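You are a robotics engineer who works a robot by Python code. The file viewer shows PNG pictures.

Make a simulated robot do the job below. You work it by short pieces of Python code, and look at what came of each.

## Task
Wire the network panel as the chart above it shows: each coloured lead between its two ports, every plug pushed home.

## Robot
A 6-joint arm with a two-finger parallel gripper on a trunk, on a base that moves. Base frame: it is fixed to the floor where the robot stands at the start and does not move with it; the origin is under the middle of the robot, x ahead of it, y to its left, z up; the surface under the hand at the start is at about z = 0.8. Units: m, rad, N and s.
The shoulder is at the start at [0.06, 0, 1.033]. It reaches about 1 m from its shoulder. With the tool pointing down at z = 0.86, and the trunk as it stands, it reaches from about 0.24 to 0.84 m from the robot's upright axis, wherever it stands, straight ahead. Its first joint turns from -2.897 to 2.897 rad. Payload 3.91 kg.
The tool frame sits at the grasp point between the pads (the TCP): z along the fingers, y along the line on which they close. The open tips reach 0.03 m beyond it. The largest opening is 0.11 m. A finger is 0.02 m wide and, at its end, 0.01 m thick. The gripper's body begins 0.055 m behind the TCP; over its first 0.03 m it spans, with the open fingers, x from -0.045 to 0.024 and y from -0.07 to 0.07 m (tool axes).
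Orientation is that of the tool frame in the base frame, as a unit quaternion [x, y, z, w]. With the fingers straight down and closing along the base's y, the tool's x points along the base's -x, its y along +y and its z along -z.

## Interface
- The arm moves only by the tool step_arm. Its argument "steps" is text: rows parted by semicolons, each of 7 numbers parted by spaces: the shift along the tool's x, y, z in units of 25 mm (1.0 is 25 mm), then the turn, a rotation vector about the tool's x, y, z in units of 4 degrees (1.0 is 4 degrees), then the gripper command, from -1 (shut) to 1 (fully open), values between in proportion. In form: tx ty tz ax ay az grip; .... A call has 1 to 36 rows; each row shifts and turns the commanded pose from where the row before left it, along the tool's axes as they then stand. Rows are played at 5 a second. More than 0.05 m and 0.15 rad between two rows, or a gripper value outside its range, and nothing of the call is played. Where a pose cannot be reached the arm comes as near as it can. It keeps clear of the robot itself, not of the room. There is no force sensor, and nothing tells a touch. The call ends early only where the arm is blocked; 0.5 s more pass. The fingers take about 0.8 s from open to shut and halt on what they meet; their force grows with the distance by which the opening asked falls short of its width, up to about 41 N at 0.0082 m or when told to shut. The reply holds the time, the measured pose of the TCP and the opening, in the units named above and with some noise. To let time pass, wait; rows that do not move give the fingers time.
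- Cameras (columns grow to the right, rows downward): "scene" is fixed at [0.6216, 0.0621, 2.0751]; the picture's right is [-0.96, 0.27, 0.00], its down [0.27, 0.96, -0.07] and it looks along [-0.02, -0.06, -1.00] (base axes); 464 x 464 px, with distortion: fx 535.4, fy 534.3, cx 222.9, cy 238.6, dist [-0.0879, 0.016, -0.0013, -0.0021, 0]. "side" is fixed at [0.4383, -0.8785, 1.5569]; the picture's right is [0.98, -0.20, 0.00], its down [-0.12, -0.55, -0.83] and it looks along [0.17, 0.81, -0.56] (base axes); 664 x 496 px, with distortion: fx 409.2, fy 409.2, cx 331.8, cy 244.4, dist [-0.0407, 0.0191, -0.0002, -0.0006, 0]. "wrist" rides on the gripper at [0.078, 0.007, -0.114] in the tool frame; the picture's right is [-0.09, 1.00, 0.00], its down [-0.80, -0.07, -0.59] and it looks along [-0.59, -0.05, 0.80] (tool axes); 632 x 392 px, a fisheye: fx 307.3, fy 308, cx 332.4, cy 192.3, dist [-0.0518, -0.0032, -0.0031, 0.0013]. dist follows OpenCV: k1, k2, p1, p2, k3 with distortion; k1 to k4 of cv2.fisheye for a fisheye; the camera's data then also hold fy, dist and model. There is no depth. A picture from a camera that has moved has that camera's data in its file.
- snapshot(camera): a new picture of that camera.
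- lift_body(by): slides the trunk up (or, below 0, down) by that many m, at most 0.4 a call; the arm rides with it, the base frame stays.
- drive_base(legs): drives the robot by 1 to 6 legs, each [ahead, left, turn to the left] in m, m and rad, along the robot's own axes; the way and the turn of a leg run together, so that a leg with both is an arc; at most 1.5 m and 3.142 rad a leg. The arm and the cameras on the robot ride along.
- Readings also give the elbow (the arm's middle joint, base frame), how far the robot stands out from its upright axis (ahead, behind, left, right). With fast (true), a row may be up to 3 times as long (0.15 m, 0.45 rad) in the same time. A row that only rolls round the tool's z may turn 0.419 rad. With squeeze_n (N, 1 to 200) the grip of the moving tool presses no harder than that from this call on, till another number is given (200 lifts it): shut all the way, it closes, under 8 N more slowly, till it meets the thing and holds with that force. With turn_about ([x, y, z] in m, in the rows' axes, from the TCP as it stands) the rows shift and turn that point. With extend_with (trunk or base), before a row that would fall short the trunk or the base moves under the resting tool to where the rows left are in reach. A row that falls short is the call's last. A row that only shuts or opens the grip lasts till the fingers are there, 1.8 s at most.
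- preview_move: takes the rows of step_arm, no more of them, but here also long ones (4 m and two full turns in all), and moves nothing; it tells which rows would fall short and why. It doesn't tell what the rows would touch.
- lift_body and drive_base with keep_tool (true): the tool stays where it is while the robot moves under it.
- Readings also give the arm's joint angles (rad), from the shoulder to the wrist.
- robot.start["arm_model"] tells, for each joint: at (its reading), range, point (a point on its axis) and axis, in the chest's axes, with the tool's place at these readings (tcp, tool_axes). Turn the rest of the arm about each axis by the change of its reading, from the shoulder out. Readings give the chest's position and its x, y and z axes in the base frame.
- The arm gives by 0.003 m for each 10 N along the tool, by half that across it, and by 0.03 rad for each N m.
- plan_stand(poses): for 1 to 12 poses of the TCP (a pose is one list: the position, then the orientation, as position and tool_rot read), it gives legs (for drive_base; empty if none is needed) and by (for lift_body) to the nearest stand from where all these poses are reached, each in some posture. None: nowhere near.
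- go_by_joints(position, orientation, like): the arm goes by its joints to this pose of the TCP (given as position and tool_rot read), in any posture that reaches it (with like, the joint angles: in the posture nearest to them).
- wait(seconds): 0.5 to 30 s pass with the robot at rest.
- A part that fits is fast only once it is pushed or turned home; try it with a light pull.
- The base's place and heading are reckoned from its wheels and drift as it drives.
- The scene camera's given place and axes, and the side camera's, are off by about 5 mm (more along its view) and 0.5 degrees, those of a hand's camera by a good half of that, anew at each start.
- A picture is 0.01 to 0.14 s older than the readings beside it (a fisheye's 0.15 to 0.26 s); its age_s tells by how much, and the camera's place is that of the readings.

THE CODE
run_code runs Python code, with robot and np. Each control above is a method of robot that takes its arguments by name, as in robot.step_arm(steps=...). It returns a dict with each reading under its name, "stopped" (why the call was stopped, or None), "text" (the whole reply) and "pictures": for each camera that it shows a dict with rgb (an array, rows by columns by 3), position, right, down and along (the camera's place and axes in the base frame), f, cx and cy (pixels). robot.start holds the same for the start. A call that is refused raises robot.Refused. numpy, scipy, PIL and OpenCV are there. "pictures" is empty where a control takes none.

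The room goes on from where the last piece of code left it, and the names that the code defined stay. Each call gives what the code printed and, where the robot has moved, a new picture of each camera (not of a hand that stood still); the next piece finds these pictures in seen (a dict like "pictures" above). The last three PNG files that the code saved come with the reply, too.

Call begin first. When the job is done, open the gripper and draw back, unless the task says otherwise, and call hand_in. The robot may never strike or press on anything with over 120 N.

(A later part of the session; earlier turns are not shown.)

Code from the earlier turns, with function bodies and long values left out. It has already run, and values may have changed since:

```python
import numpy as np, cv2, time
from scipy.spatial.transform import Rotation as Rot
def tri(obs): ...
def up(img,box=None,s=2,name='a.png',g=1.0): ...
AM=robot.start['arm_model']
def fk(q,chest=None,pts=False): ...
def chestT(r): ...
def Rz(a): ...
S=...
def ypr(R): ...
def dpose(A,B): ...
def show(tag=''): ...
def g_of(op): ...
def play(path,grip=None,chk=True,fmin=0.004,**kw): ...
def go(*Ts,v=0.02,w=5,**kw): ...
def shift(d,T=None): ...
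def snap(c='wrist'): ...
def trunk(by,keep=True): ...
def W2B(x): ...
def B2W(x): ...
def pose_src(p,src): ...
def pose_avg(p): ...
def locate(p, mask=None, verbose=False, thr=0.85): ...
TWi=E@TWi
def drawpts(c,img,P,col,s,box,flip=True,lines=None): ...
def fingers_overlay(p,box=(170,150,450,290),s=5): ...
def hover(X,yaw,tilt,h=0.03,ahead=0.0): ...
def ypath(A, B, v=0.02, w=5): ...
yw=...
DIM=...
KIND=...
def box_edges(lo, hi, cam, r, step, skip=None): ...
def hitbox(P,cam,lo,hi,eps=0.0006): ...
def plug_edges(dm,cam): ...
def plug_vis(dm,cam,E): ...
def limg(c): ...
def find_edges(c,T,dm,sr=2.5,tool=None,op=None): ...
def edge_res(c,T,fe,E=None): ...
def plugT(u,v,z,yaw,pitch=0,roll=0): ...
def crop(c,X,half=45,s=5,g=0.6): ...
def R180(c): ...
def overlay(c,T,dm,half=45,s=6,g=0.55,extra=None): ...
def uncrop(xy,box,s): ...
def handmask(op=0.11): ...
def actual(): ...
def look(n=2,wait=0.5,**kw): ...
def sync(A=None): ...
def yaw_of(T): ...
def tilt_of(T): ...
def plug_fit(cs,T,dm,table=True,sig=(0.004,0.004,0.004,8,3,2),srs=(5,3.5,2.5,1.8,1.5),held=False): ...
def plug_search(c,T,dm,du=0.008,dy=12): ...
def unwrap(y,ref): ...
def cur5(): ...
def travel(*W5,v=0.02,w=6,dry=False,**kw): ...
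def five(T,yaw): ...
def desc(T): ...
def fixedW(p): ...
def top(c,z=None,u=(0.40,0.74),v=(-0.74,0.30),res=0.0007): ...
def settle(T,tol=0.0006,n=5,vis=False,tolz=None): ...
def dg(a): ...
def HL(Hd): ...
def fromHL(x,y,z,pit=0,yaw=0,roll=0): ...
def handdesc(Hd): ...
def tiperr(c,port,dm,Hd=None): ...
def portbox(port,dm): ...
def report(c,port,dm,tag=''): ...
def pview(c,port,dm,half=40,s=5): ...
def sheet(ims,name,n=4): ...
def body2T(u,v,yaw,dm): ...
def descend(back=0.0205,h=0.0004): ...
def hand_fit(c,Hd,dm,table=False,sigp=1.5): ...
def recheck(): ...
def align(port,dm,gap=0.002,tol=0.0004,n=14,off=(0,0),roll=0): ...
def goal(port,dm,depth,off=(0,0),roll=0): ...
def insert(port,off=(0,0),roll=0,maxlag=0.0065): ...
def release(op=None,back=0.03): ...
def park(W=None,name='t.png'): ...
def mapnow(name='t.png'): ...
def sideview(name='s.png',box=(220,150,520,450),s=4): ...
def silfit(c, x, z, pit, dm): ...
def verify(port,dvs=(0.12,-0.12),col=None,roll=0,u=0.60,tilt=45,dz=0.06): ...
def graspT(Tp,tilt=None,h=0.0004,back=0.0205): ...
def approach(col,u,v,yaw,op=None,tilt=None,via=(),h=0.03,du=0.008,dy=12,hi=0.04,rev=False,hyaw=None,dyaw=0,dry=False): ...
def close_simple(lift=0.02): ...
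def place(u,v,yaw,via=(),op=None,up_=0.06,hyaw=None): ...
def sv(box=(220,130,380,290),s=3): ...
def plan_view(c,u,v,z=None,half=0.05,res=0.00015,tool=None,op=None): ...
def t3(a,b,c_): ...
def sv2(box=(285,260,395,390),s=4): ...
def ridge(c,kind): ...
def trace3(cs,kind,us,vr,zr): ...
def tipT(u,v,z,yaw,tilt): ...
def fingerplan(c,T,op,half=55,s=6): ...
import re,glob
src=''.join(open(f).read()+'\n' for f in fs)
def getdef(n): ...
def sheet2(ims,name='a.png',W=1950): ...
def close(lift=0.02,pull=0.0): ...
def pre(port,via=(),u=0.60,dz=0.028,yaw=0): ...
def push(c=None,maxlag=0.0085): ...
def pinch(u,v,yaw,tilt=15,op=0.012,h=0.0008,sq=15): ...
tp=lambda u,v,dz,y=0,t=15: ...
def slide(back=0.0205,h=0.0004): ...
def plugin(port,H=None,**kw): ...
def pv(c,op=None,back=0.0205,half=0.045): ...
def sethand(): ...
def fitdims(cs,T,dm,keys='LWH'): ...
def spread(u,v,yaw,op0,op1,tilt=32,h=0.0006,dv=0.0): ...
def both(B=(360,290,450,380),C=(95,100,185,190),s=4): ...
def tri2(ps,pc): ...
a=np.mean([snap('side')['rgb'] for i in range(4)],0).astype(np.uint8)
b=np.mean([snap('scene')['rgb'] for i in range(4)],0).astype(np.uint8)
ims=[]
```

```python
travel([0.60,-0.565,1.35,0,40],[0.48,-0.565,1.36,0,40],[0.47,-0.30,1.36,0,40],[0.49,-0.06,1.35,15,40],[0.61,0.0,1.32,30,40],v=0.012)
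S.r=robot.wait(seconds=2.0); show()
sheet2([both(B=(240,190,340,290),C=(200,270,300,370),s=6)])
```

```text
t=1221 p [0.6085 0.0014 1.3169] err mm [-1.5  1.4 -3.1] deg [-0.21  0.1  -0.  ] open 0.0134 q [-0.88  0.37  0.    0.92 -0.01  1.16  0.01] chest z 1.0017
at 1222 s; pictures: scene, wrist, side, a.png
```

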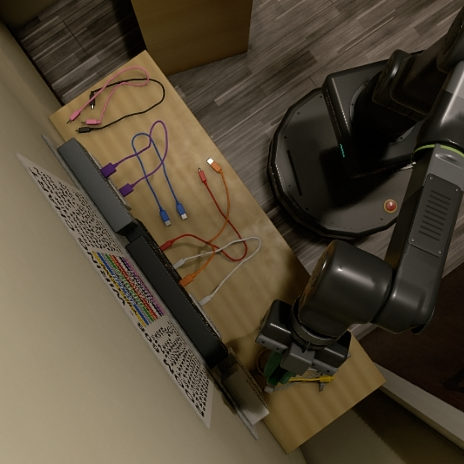

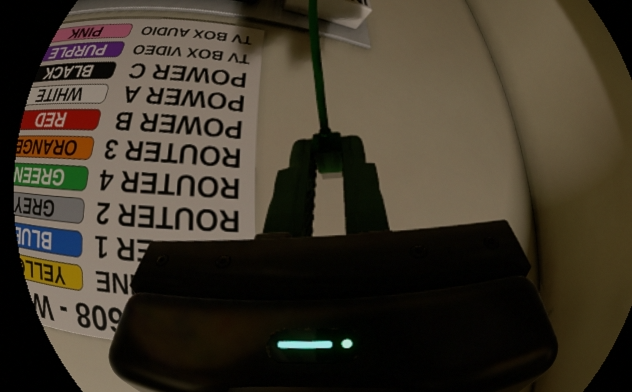

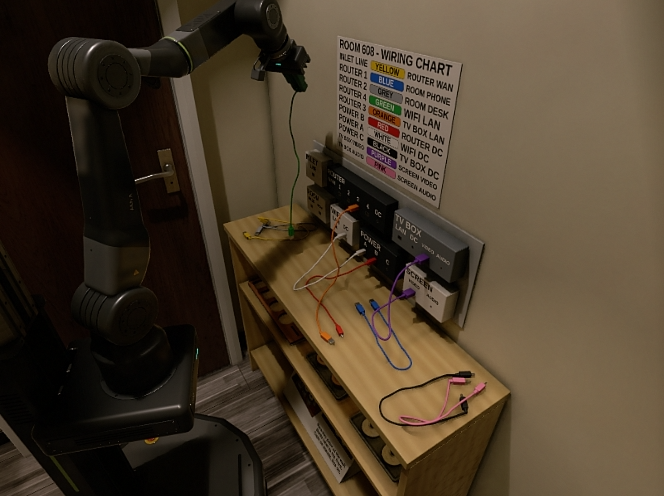

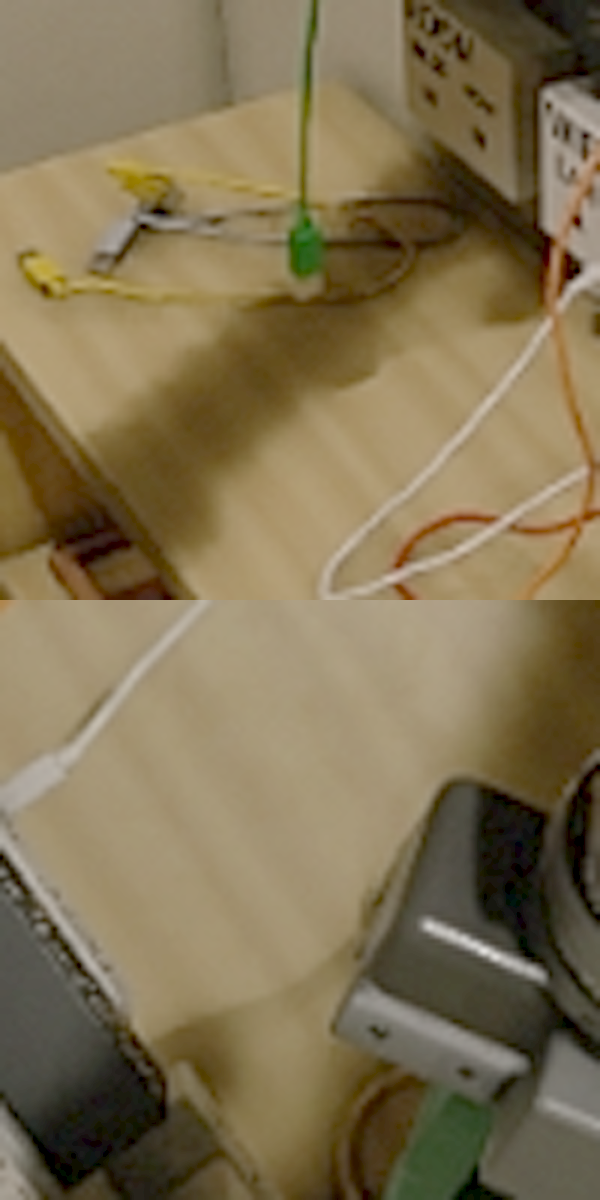

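```python
B=(250,195,340,285); ims=[]
travel([0.635,0.01,1.30,30,40],[0.635,0.01,1.265,30,40],v=0.006); S.r=robot.wait(seconds=1); ims.append(sv(B,4))
travel([0.60,-0.02,1.245,30,40],[0.565,-0.05,1.22,30,40],v=0.005); ims.append(sv(B,4))
travel([0.52,-0.09,1.18,25,40],v=0.006); ims.append(sv(B,4))
travel([0.48,-0.14,1.12,15,36],v=0.008); ims.append(sv(B,4))
sheet2(ims)
```

```text
at 1238 s; pictures: scene, wrist, side, a.png
```

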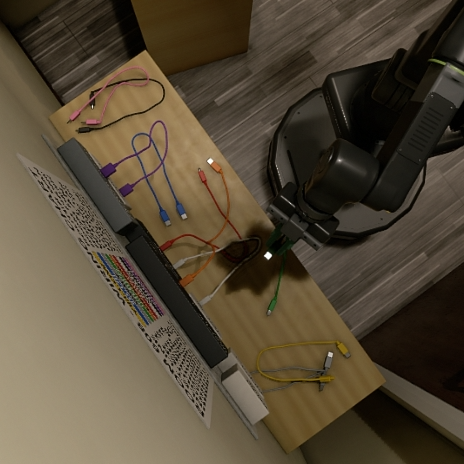

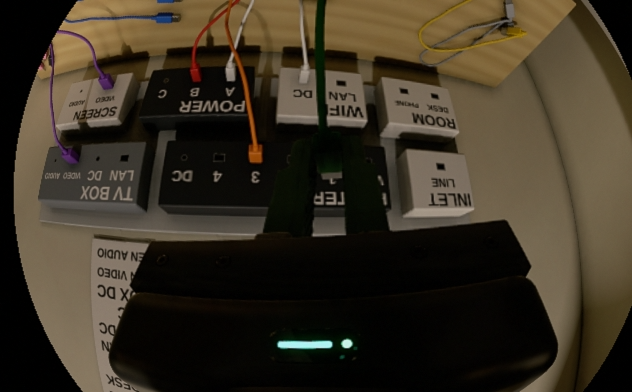

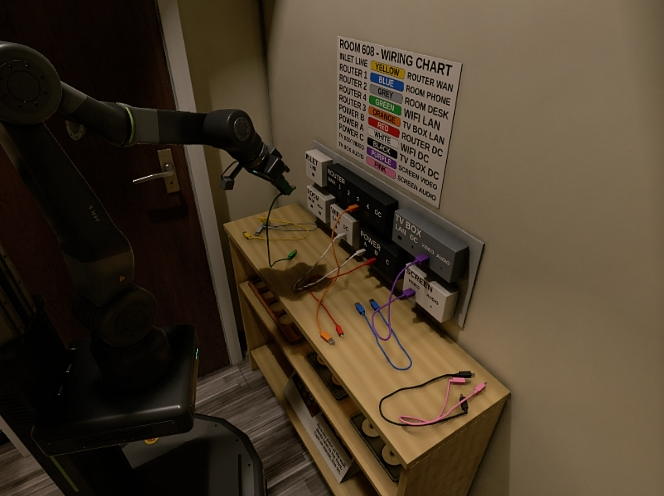

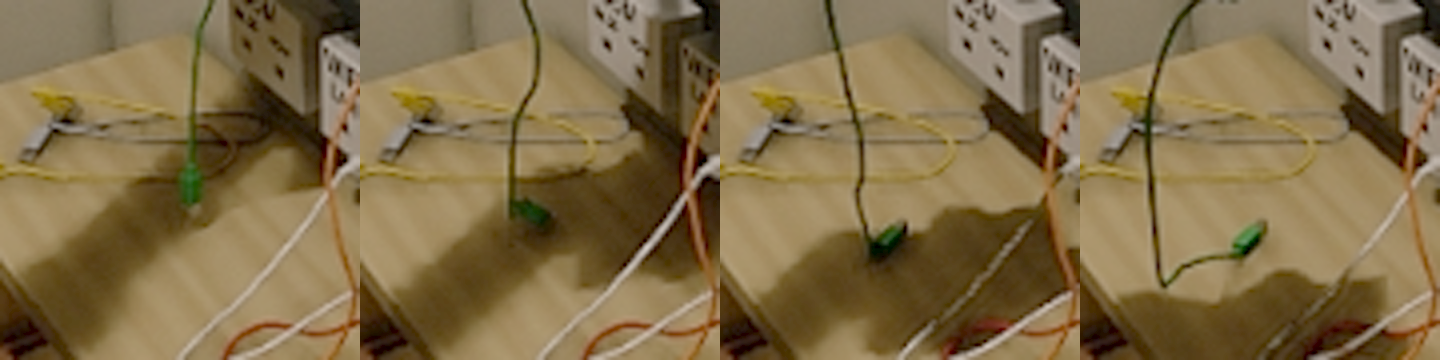

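```python
S.hand=fromHL(0.029,0.0001,-0.0252,-1.5)
c,H=pre('R4',via=[[0.50,-0.21,1.08,5,32]]); ims=list(S.ims)
S.ims=[]; ok=plugin('R4',H); sheet2(ims+S.ims)
```

```text
held  [ 0.029   0.0002 -0.0246] ypr [-0.  -1.1  0. ] q 41 opening 0.0134
aligned after 2 err mm [ 0.29 -0.02  0.02] ypr [-0.12  0.01 -0.03] n 22 rms 0.10
 tip depth,dv,dz mm [-1.71 -0.02  0.02] ypr [-0.1  0.  -0. ] cmd-act [0. 0. 0.] open 0.0134 n 22
 tip depth,dv,dz mm [ 1.11  0.29 -0.21] ypr [-0.2 -0.4 -0.1] cmd-act [ 0.24 -0.37 -0.03] open 0.0134 n 22
 tip depth,dv,dz mm [ 2.48  0.29 -0.31] ypr [-0.2 -0.1 -0.1] cmd-act [ 0.98 -0.42  0.26] open 0.0134 n 21
 tip depth,dv,dz mm [ 4.72  0.3  -0.26] ypr [-0.2 -0.3 -0.1] cmd-act [ 1.16 -0.43  0.08] open 0.0134 n 20
 tip depth,dv,dz mm [ 6.4   0.26 -0.26] ypr [-0.2 -0.4 -0.1] cmd-act [ 1.95 -0.18 -0.  ] open 0.0134 n 20
 tip depth,dv,dz mm [ 7.12  0.32 -0.27] ypr [-0.  -0.4 -0.1] cmd-act [ 3.71 -0.07 -0.03] open 0.0134 n 20
 tip depth,dv,dz mm [10.7  0.3 -0.2] ypr [ 0.  -0.4 -0. ] cmd-act [ 2.63  0.05 -0.1 ] open 0.0134 n 18
 tip depth,dv,dz mm [11.21  0.3  -0.2 ] ypr [ 0.  -0.7 -0. ] cmd-act [ 4.5   0.04 -0.26] open 0.0134 n 19
 tip depth,dv,dz mm [11.3   0.31 -0.21] ypr [ 0.1 -1.  -0. ] cmd-act [ 6.75  0.08 -0.44] open 0.0134 n 18
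SEATED depth 11.30 of 12.4
pull tip depth,dv,dz mm [11.23  0.31 -0.15] ypr [ 0.1  0.1 -0. ] cmd-act [-0.75  0.01  0.76] open 0.0134 n 18
push tip depth,dv,dz mm [11.22  0.32 -0.18] ypr [ 0.1 -0.5 -0.1] cmd-act [ 4.26 -0.01 -0.38] open 0.0134 n 18
released True
at 1263 s; pictures: scene, wrist, side, a.png
```

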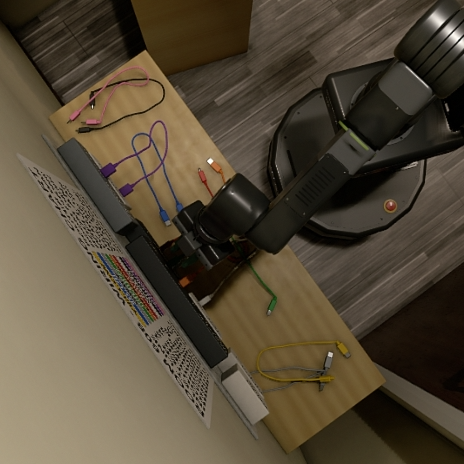

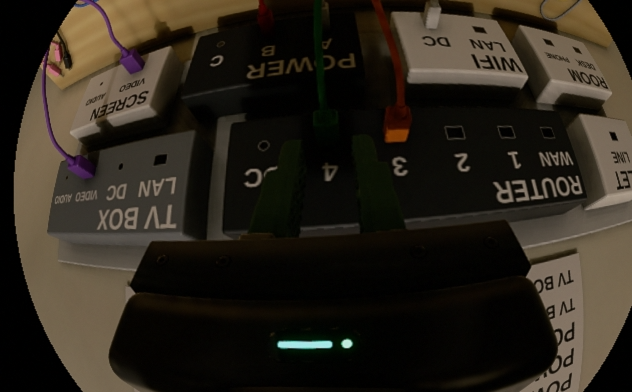

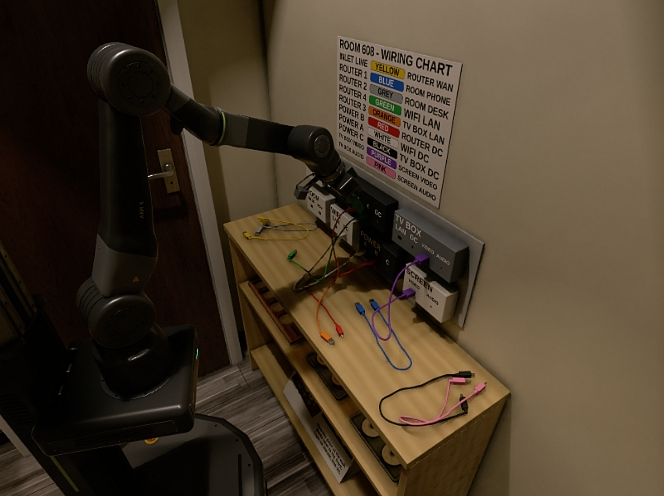

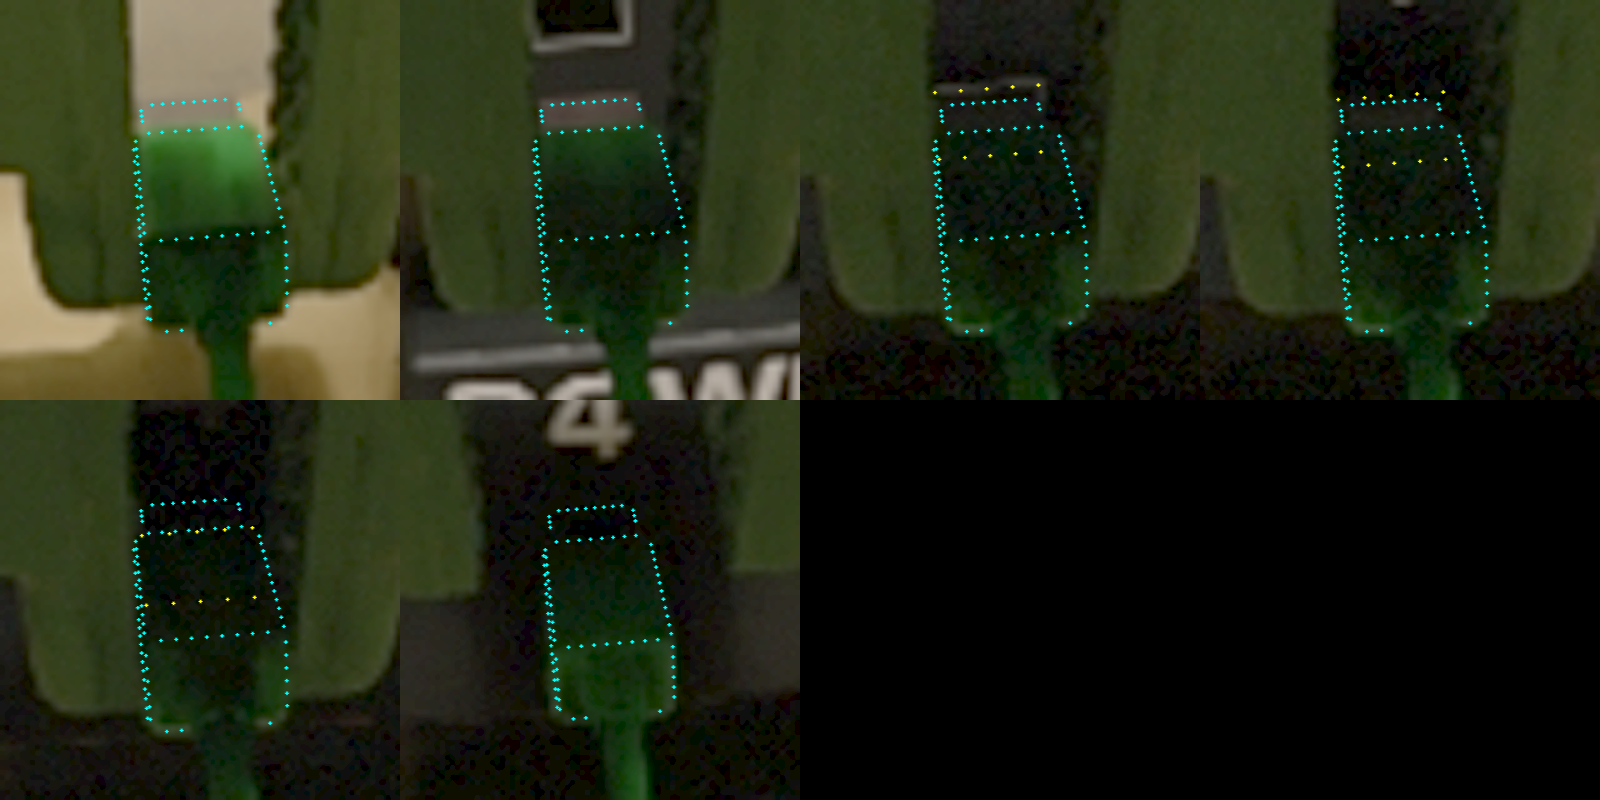

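```python
sync(); go(shift([-0.03,0,0.04])); trunk(-0.11); sync()
travel([0.45,-0.2,1.10,0,25]); cm=park()
```

```text
trunk t=1266 p [ 0.6026 -0.2278  1.1096] err mm [ 0.9 -0.4  0.2] deg [-0.06 -0.08  0.01] open 0.0249 q [-0.54  0.27  0.    1.3  -0.12  1.    0.22] chest z 0.895
at 1270 s; pictures: scene, wrist, side, t.png
```

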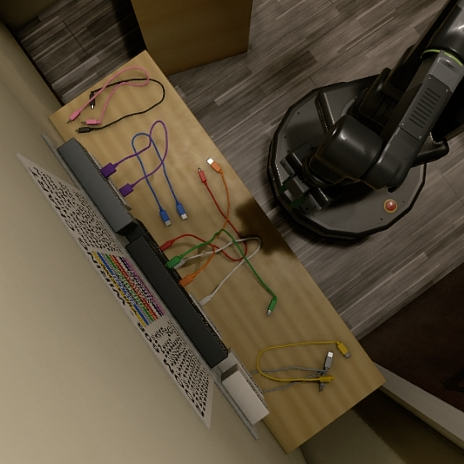

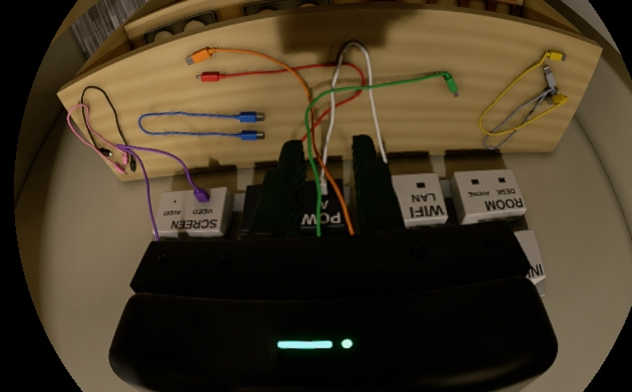

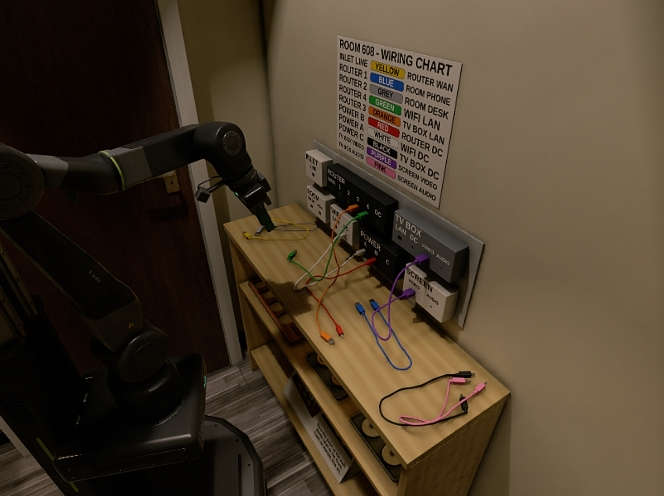

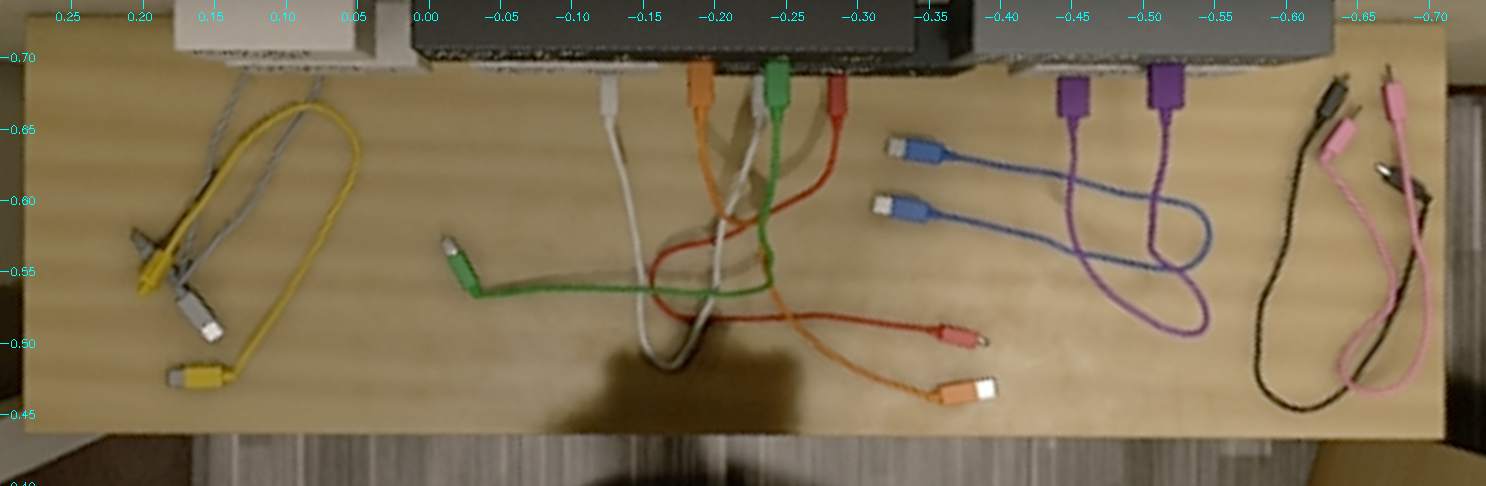

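```python
DIM['lans']=dict(DIM['lan'],W=0.011,H=0.0142,w=0.008,h=0.0117)
for k in ('green','blue','grey','yellow','orange'): KIND[k+'_s']='lans'
c=approach('green_s',0.552,-0.023,30,op=0.04,via=[[0.44,-0.05,1.03,15,30]])
sheet2([pv(c),S.ims[0]])
```

```text
found [ 0.5593 -0.02    0.8084] ypr [29.7  0.  -0.7] q 55
at 1276 s; pictures: scene, wrist, side, a.png
```

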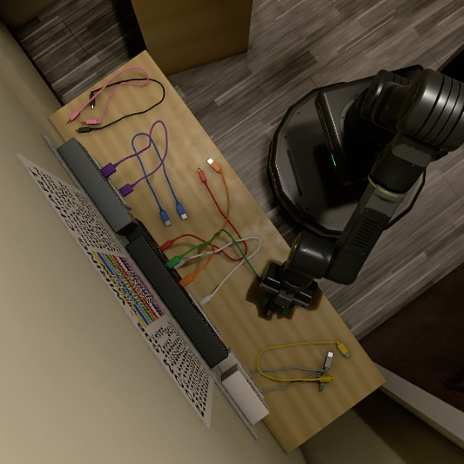

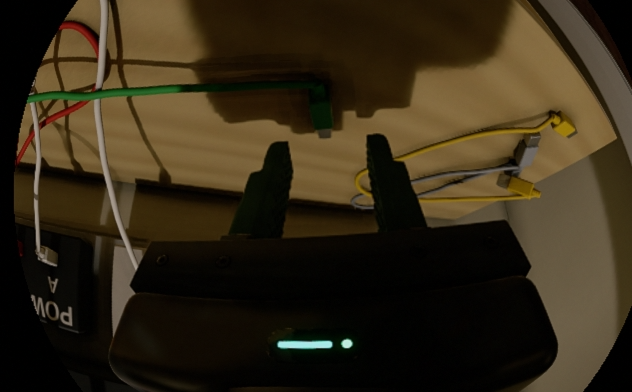

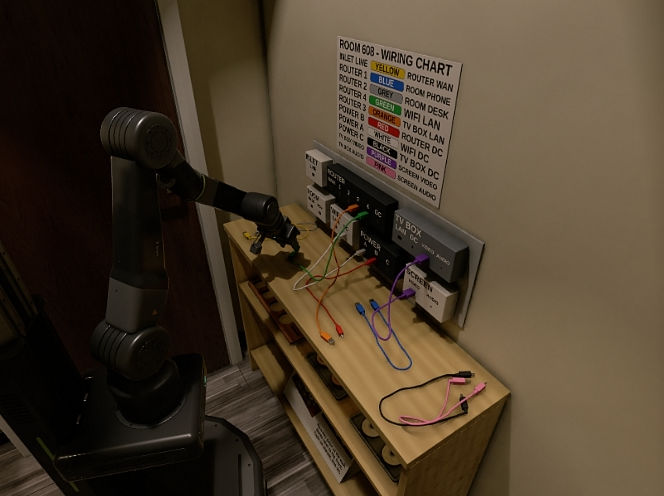

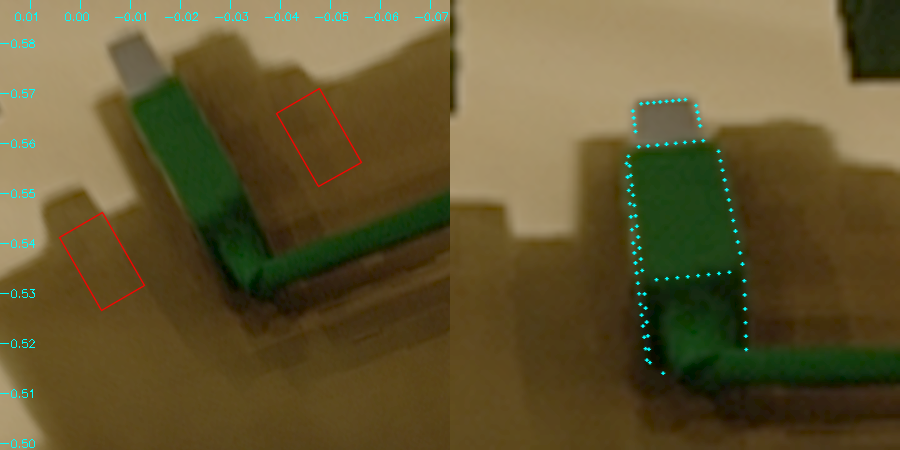

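```python
def tipover(side=+1,tilt=15,op=0.045,back=0.022,h0=0.009,rise=1.0):
    # side=+1: push toward the plug's left with the right finger
    Tp=S.Tp; y=Tp[:3,1].copy(); y[2]=0; y/=np.linalg.norm(y); y*=side
    G=graspT(Tp,tilt,h0,back); off=op/2-0.0055
    A=shift(y*(off-0.003),G)
    sync(); go(shift([0,0,0.015],A),v=0.008,w=4,grip=g_of(op)); settle(shift([0,0,0.012],A),0.001,2); sync(); go(A,v=0.005); settle(A,0.0007,3)
    hc=h0+0.001; r=np.hypot(0.011,hc); a0=np.arctan2(hc,-0.011); path=[shift(y*(off-0.0015),G),shift(y*off,G)]
    for a in np.linspace(a0,np.radians(72),12)[1:]: path.append(shift(y*(off+0.011+r*np.cos(a))+[0,0,rise*(r*np.sin(a)-hc)],G))
    sync(); play(path,chk=False); sync(); go(shift([0,0,0.02]),v=0.008)
    return y
y=tipover(+1)
p=S.Tp[:3,3]-S.Tp[:3,0]*0.013+y*0.013
c=approach('green',p[0],p[1],30,op=0.024,hi=0.002,du=0.01,dy=20)
sheet2([pv(c),S.ims[0]])
```

```text
found [ 0.5591 -0.0029  0.8068] ypr [35.9  0.  -0.8] q 28
at 1287 s; pictures: scene, wrist, side, a.png
```

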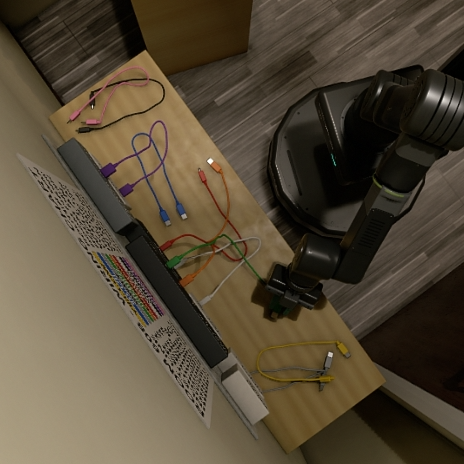

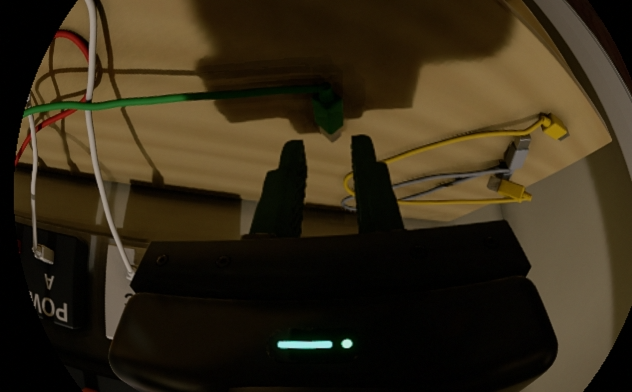

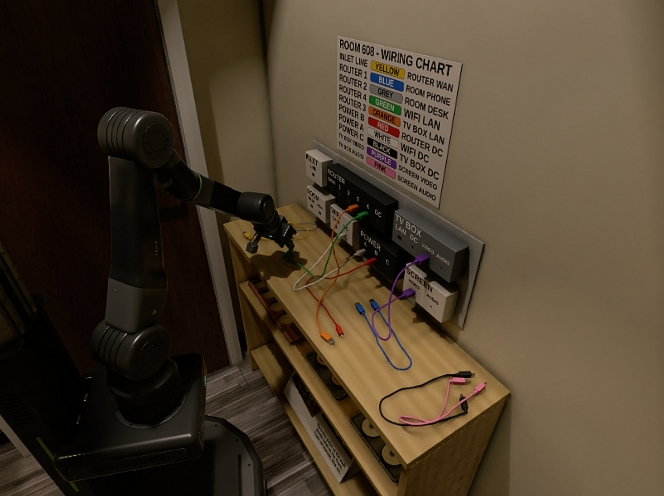

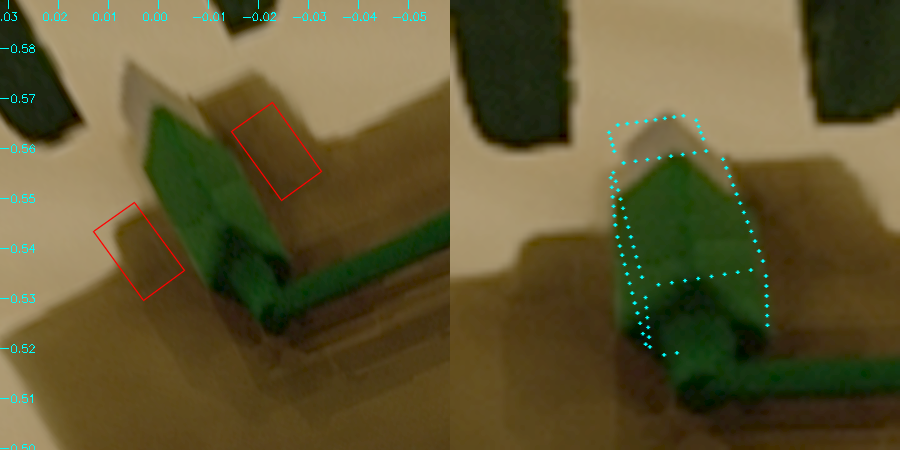

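```python
T0=plugT(S.Tp[0,3],S.Tp[1,3],S.zt+0.009,33,0,-45)
T,q=plug_fit([c],T0,DIM['lans'],sig=(.004,.004,.004,8,2,10),srs=(4,3,2.5,1.8,1.5)); print(desc(T),q)
im0=overlay(c,T,DIM['lans'],45,5)
def pressflat(T,side=+1,tilt=8):
    dm=DIM['lans']; ridge=T@np.array([-0.013,-side*0.0055,0.0071,1]); piv=T@np.array([-0.013,side*0.0055,-0.0071,1]); yaw=ypr(T[:3,:3])[0]
    y=Rz(np.radians(yaw))@np.array([0,side,0.]); d=(ridge-piv)[:3]; a0=np.arctan2(d@y,d[2]); r=0.018; print('ridge angle',np.degrees(a0))
    def at(a,dz=0): p=piv[:3]+y*r*np.sin(a); return tipT(p[0],p[1],S.zt+r*np.cos(a)+0.01*np.sin(np.radians(tilt))+dz,yaw,tilt)
    sync(); go(at(a0,0.012),v=0.008,w=4,grip=g_of(0.0)); settle(at(a0,0.006),0.0008,3); sync()
    play([at(a0,0.003),at(a0,0.0)]+[at(a,0.0) for a in np.linspace(a0,np.radians(50),8)[1:]],chk=False); print('press err',dg(dpose(S.cmd,actual())[0]*1e3))
    sync(); go(shift([0,0,0.02]),v=0.006); return piv[:3]+y*0.0071,yaw
p,yw=pressflat(T)
c=approach('green',p[0],p[1],yw,op=0.024,hi=0.002,du=0.01,dy=20)
sheet2([im0,pv(c),S.ims[0]])
```

```text
[ 0.5594 -0.0035  0.8102] ypr [ 32.3  -1.5 -35.3] 27.358904267684558
ridge angle -2.456264930307276
check: clear(finger,body,arm) [ 0.03    0.0673 -0.285 ] ikerr 0.0865 maxjump 1.73 min wrist 0.20 q_end [-1.96  1.42  0.    0.03 -0.66 -0.93 -0.2 ]
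Traceback (most recent call last):
  File "code119", line 11, in <module>
    p,yw=pressflat(T)
         ~~~~~~~~~^^^
  File "code119", line 8, in pressflat
    sync(); go(at(a0,0.012),v=0.008,w=4,grip=g_of(0.0)); settle(at(a0,0.006),0.0008,3); sync()
            ~~^^^^^^^^^^^^^^^^^^^^^^^^^^^^^^^^^^^^^^^^^
RuntimeError: path check failed
at 1287 s; pictures: none, as the robot has not moved
```

```python
for l in src.split('\n'):
    if re.search(r'\bT0\b',l): print(l[:260])
import ast
gl=set()
for node in ast.parse(src).body:
    if isinstance(node,ast.Assign):
        for t in node.targets:
            for n in ast.walk(t):
                if isinstance(n,ast.Name): gl.add(n.id)
print(sorted(gl))
```

```text
T0=np.eye(4); T0[:3,:3]=Rot.from_matrix(np.array(AM['tool_axes']).T).as_matrix(); T0[:3,3]=AM['tcp']
    T=T@T0; PP=np.array(PP)
['AM', 'DIM', 'DONE', 'FIX', 'HM', 'JA', 'JI', 'JP', 'KIND', 'PSI', 'Q0', 'QR', 'RDOWN', 'RES', 'RR', 'RW', 'S', 'T0', 'TILT', 'TW', 'TWi', '_HM0']
at 1287 s; pictures: none, as the robot has not moved
```

```python
T0=np.eye(4); T0[:3,:3]=Rot.from_matrix(np.array(AM['tool_axes']).T).as_matrix(); T0[:3,3]=AM['tcp']
Tf=TWi@fk(S.r['joint angles'],chestT(S.r)); print(dg(dpose(Tf,actual())[0]*1e3))
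Tside=T.copy()
p,yw=pressflat(Tside)
c=approach('green',p[0],p[1],yw,op=0.024,hi=0.002,du=0.01,dy=20)
sheet2([im0,pv(c),S.ims[0]])
```

```text
[ 0.22  1.18 -0.55]
ridge angle -2.456264930307276
press err [-1.   -1.68 -0.68]
found [ 0.5493 -0.0039  0.8069] ypr [45.1  0.1 -0.9] q 54
at 1296 s; pictures: scene, wrist, side, a.png
```

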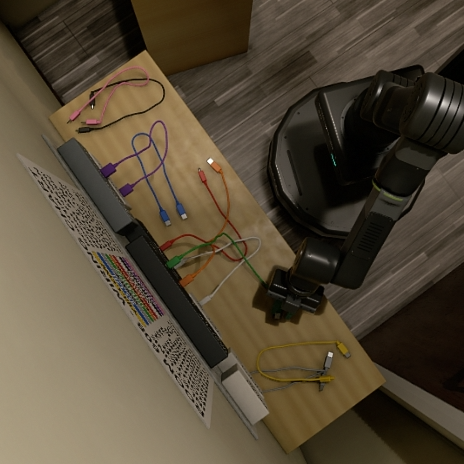

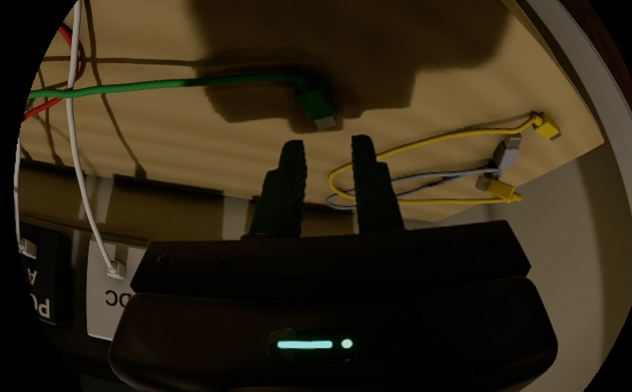

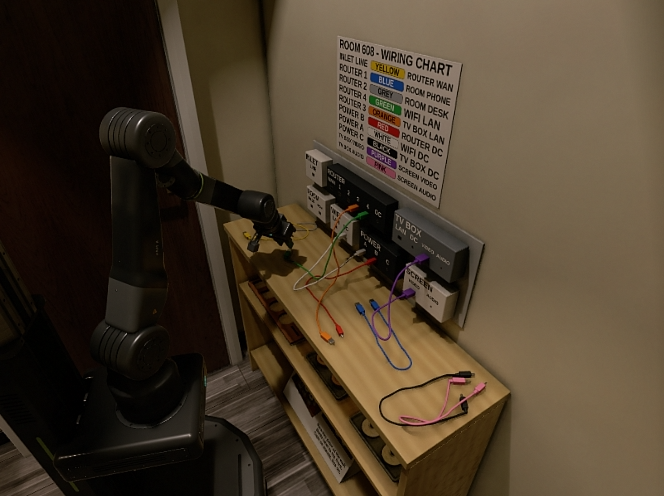

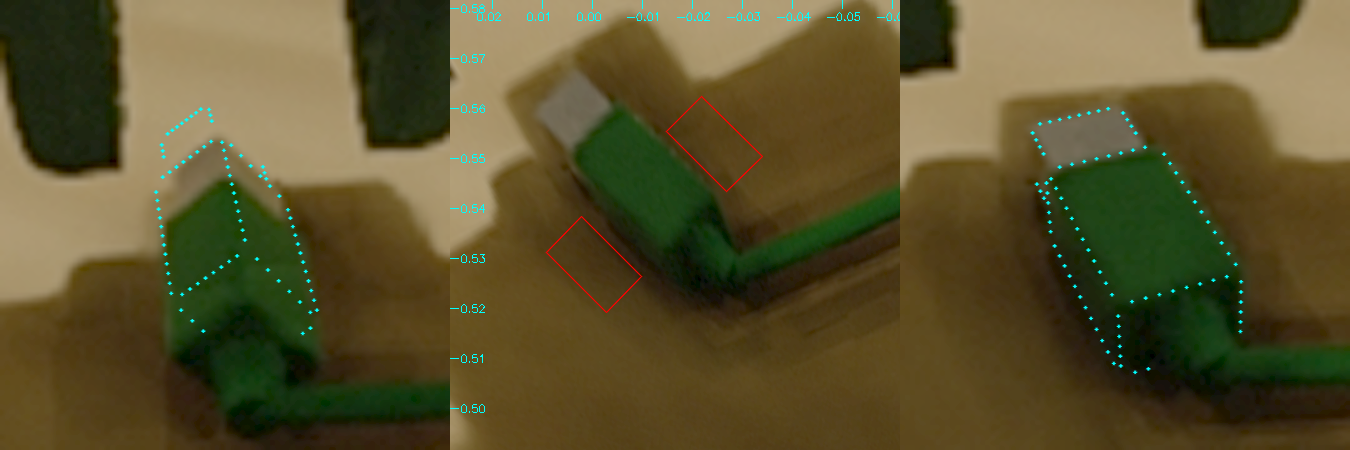

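```python
descend(); close(); 
def sethand():
    H1=HL(S.H1); H2=HL(S.H2)
    x=(H1[0,3]+H2[0,3])/2; z=(H1[2,3]+H2[2,3])/2; p=min(0,(ypr(H1[:3,:3])[1]+ypr(H2[:3,:3])[1])/2)
    S.hand=fromHL(x,0.0001,z,p); print('use  ',handdesc(S.hand))
sethand(); ims=S.ims[-3:]
c,H=pre('WLAN',via=[[0.54,-0.02,0.91,30,32]])
sheet2(ims+S.ims[1:])
```

```text
low [ 0.5492 -0.0039  0.8068] ypr [44.9 -0.1 -0.9] q 107
at grasp, err mm [0.7  0.42 0.25]
pre [ 0.5485 -0.0049  0.8067] ypr [45.4 -0.1  0.4] q 55
open  [ 0.0261  0.0001 -0.0257] ypr [ 0.3 -0.1  0.2]
shut  [ 0.026   0.0002 -0.0257] ypr [-0. -0. -0.] q 32 opening 0.0135
lift  [ 0.026   0.0001 -0.0257] ypr [-0. -1.  0.] q 40 opening 0.0135
use   [ 0.026   0.0001 -0.0257] ypr [ 0.  -0.5  0. ]
held  [ 0.0261  0.0001 -0.0257] ypr [ 0.  -1.2 -0. ] q 32 opening 0.0135
at 1306 s; pictures: scene, wrist, side, a.png
```

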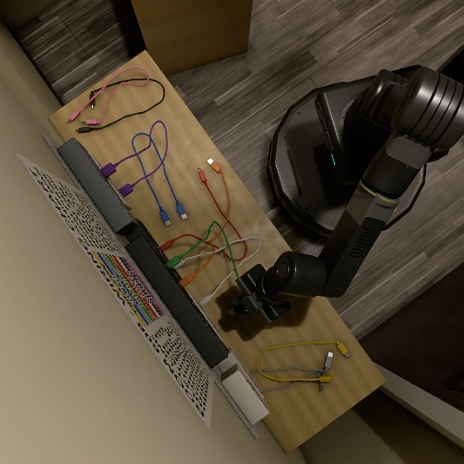

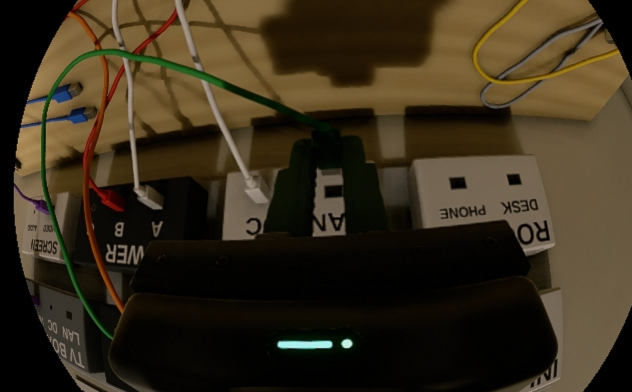

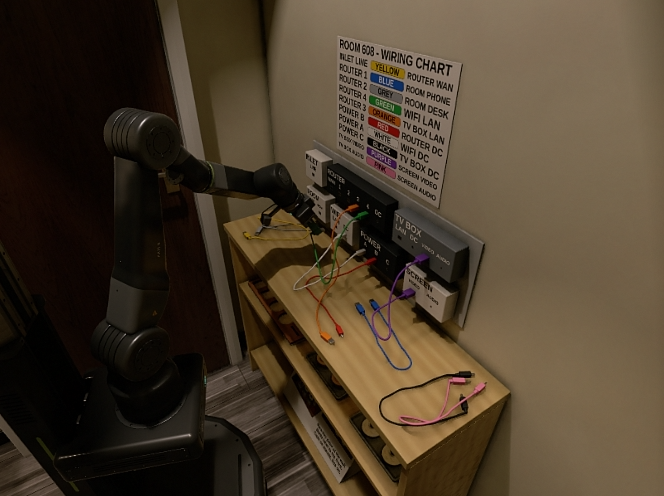

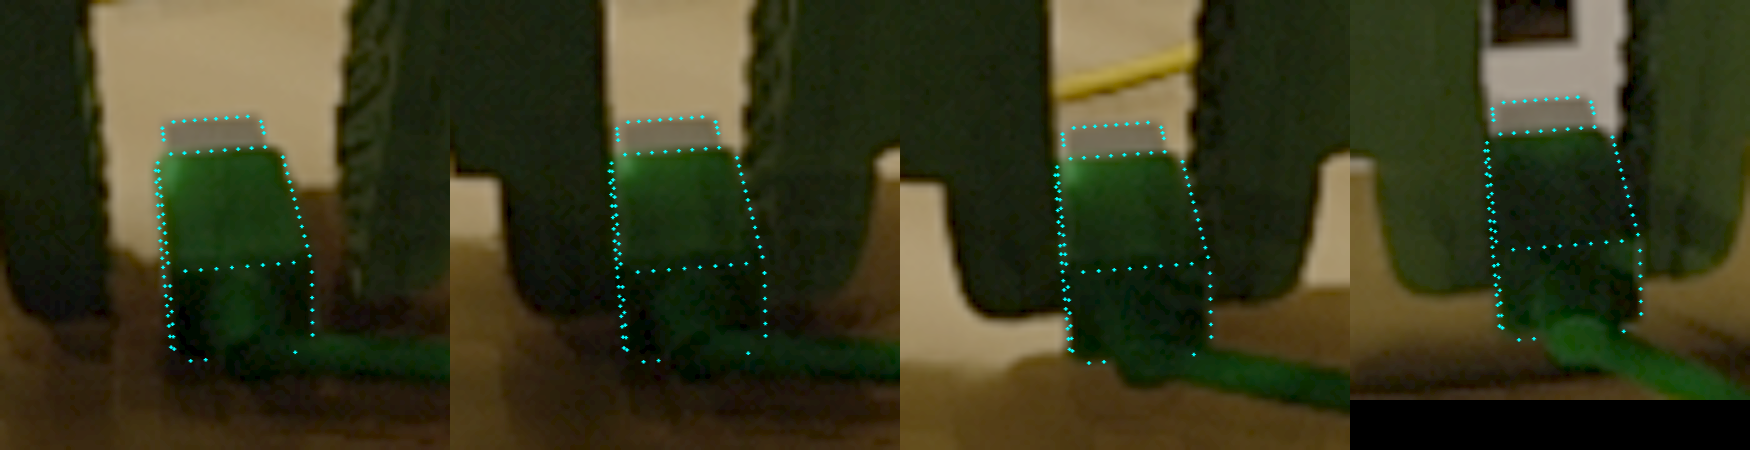

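```python
S.hand=fromHL(0.0268,0.0001,-0.026,-0.8); S.ims=[]
ok=plugin('WLAN'); sheet2(S.ims)
```

```text
aligned after 4 err mm [-0.64 -0.12  0.37] ypr [0.36 0.05 0.09] n 8 rms 0.06
 tip depth,dv,dz mm [-2.64 -0.12  0.37] ypr [0.4 0.  0.1] cmd-act [0. 0. 0.] open 0.0135 n 8
 tip depth,dv,dz mm [0.22 0.67 0.39] ypr [0.3 0.1 0. ] cmd-act [ 1.32 -0.86  0.03] open 0.0135 n 8
 tip depth,dv,dz mm [1.34 0.31 0.36] ypr [0.3 0.1 0.1] cmd-act [ 2.17 -0.49  0.01] open 0.0135 n 8
 tip depth,dv,dz mm [3.89 0.33 0.37] ypr [0.3 0.  0. ] cmd-act [ 1.59 -0.5  -0.02] open 0.0135 n 8
 tip depth,dv,dz mm [5.07 0.31 0.41] ypr [ 0.2 -0.1 -0. ] cmd-act [ 2.88 -0.37 -0.11] open 0.0135 n 7
 tip depth,dv,dz mm [6.56 0.38 0.4 ] ypr [ 0.2 -0.4 -0. ] cmd-act [ 3.75 -0.3  -0.27] open 0.0135 n 7
 tip depth,dv,dz mm [9.8  0.36 0.42] ypr [ 0.2 -0.5 -0.1] cmd-act [ 2.94 -0.19 -0.33] open 0.0135 n 7
 tip depth,dv,dz mm [11.4   0.38  0.37] ypr [ 0.1 -0.7 -0.2] cmd-act [ 3.75 -0.26 -0.31] open 0.0135 n 6
 tip depth,dv,dz mm [11.45  0.38  0.37] ypr [ 0.1 -0.8 -0.2] cmd-act [ 6.17 -0.17 -0.27] open 0.0135 n 6
SEATED depth 11.45 of 12.4
pull tip depth,dv,dz mm [11.39  0.38  0.45] ypr [ 0.1  0.2 -0. ] cmd-act [-0.81  0.11  0.58] open 0.0135 n 6
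push tip depth,dv,dz mm [11.39  0.39  0.39] ypr [ 0.  -0.5 -0.2] cmd-act [ 4.18 -0.12 -0.42] open 0.0135 n 6
released True
at 1328 s; pictures: scene, wrist, side, a.png
```

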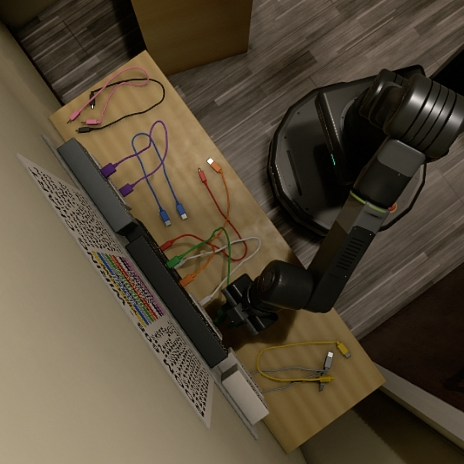

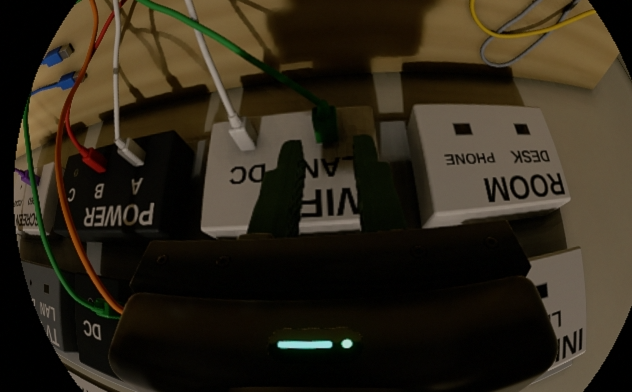

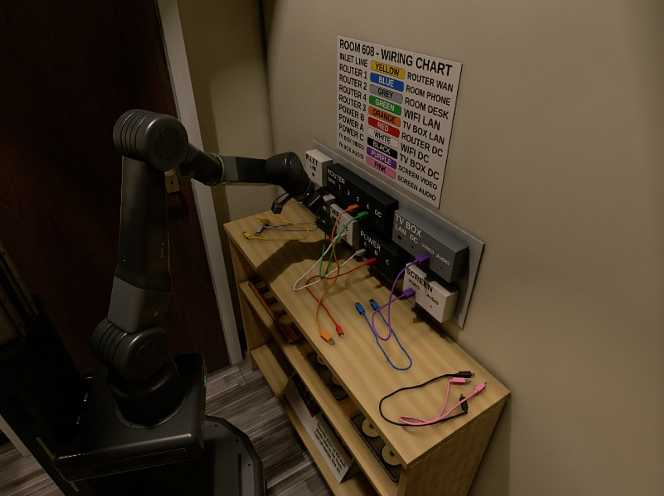

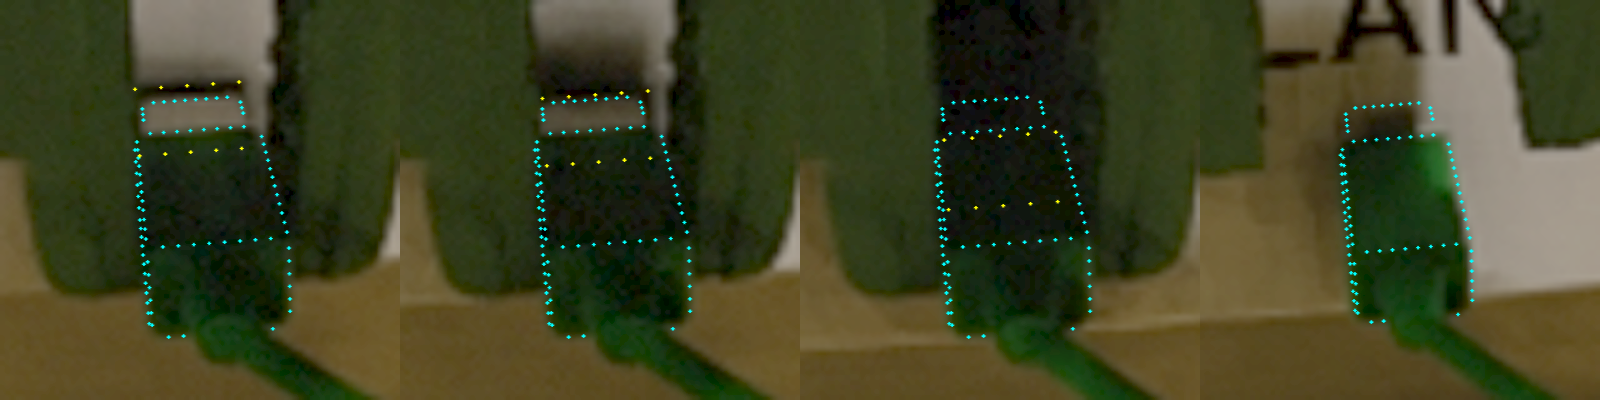

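```python
DIM['lan']['H']=0.0106
sync(); go(shift([-0.03,0.02,0.05])); travel([0.45,-0.06,1.08,0,25]); park()
via=[[0.42,-0.35,1.12,30,15],[0.55,-0.345,1.12,80,5],[0.585,-0.338,1.0,80,5]]
approach('blue',0.594,-0.335,82,op=0.022,tilt=5,via=via,dry=True)
```

```text
check: clear(finger,body,arm) [0.0014 0.012  0.0344] ikerr 0.0000 maxjump 0.16 min wrist 1.10 q_end [-0.28  0.72  0.    1.32  0.1   1.1  -1.55]
at 1335 s; pictures: scene, wrist, side, t.png
```

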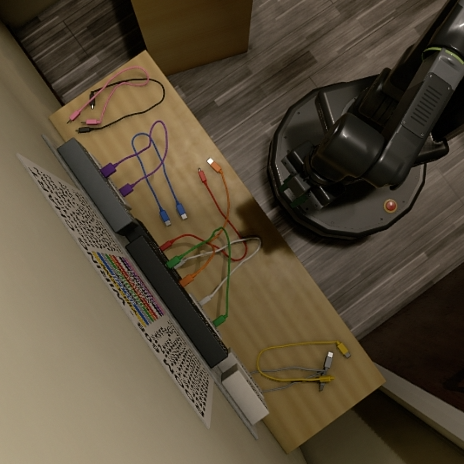

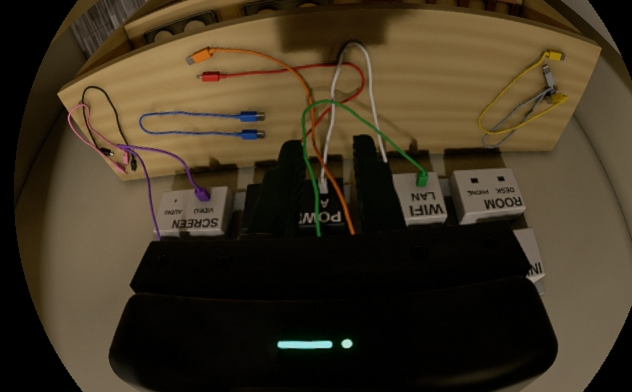

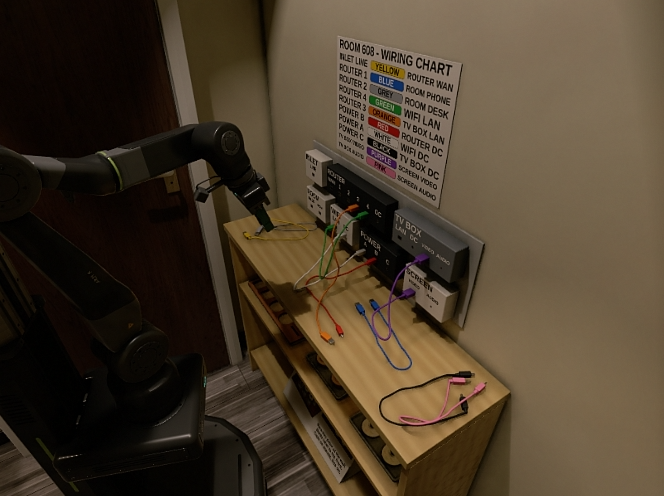

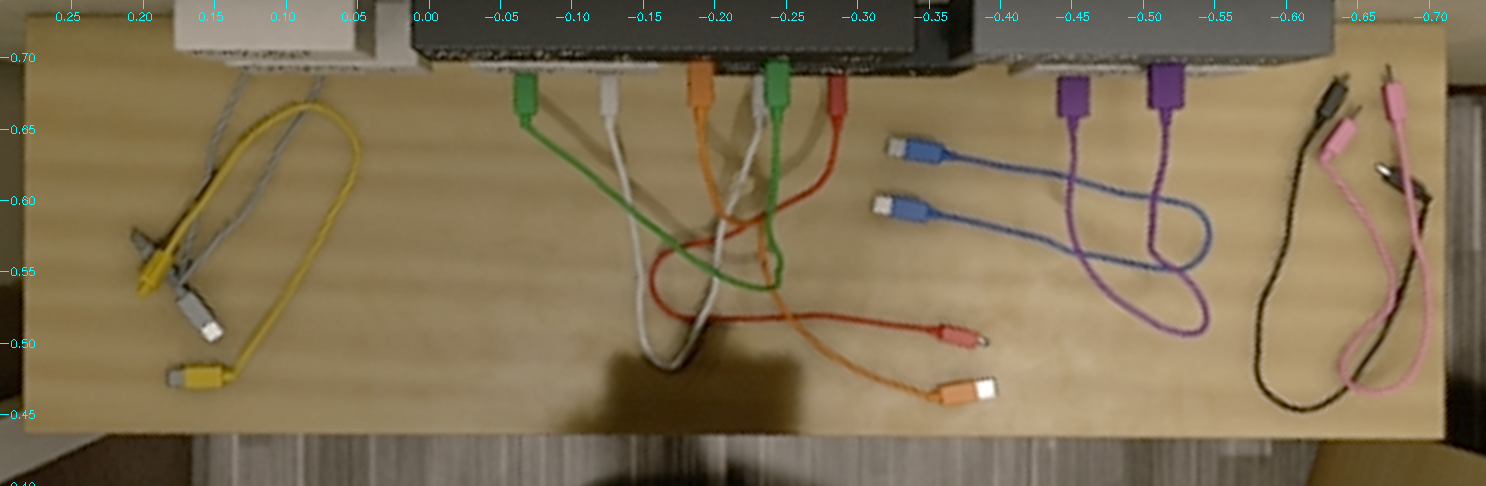

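```python
c=approach('blue',0.593,-0.336,82,op=0.022,tilt=5,via=via)
sheet2([pv(c,back=0.022),S.ims[0],sv((320,210,460,350),3)])
```

```text
found [ 0.5957 -0.3239  0.8066] ypr [79.5  0.   0.7] q 55
at 1344 s; pictures: scene, wrist, side, a.png
```

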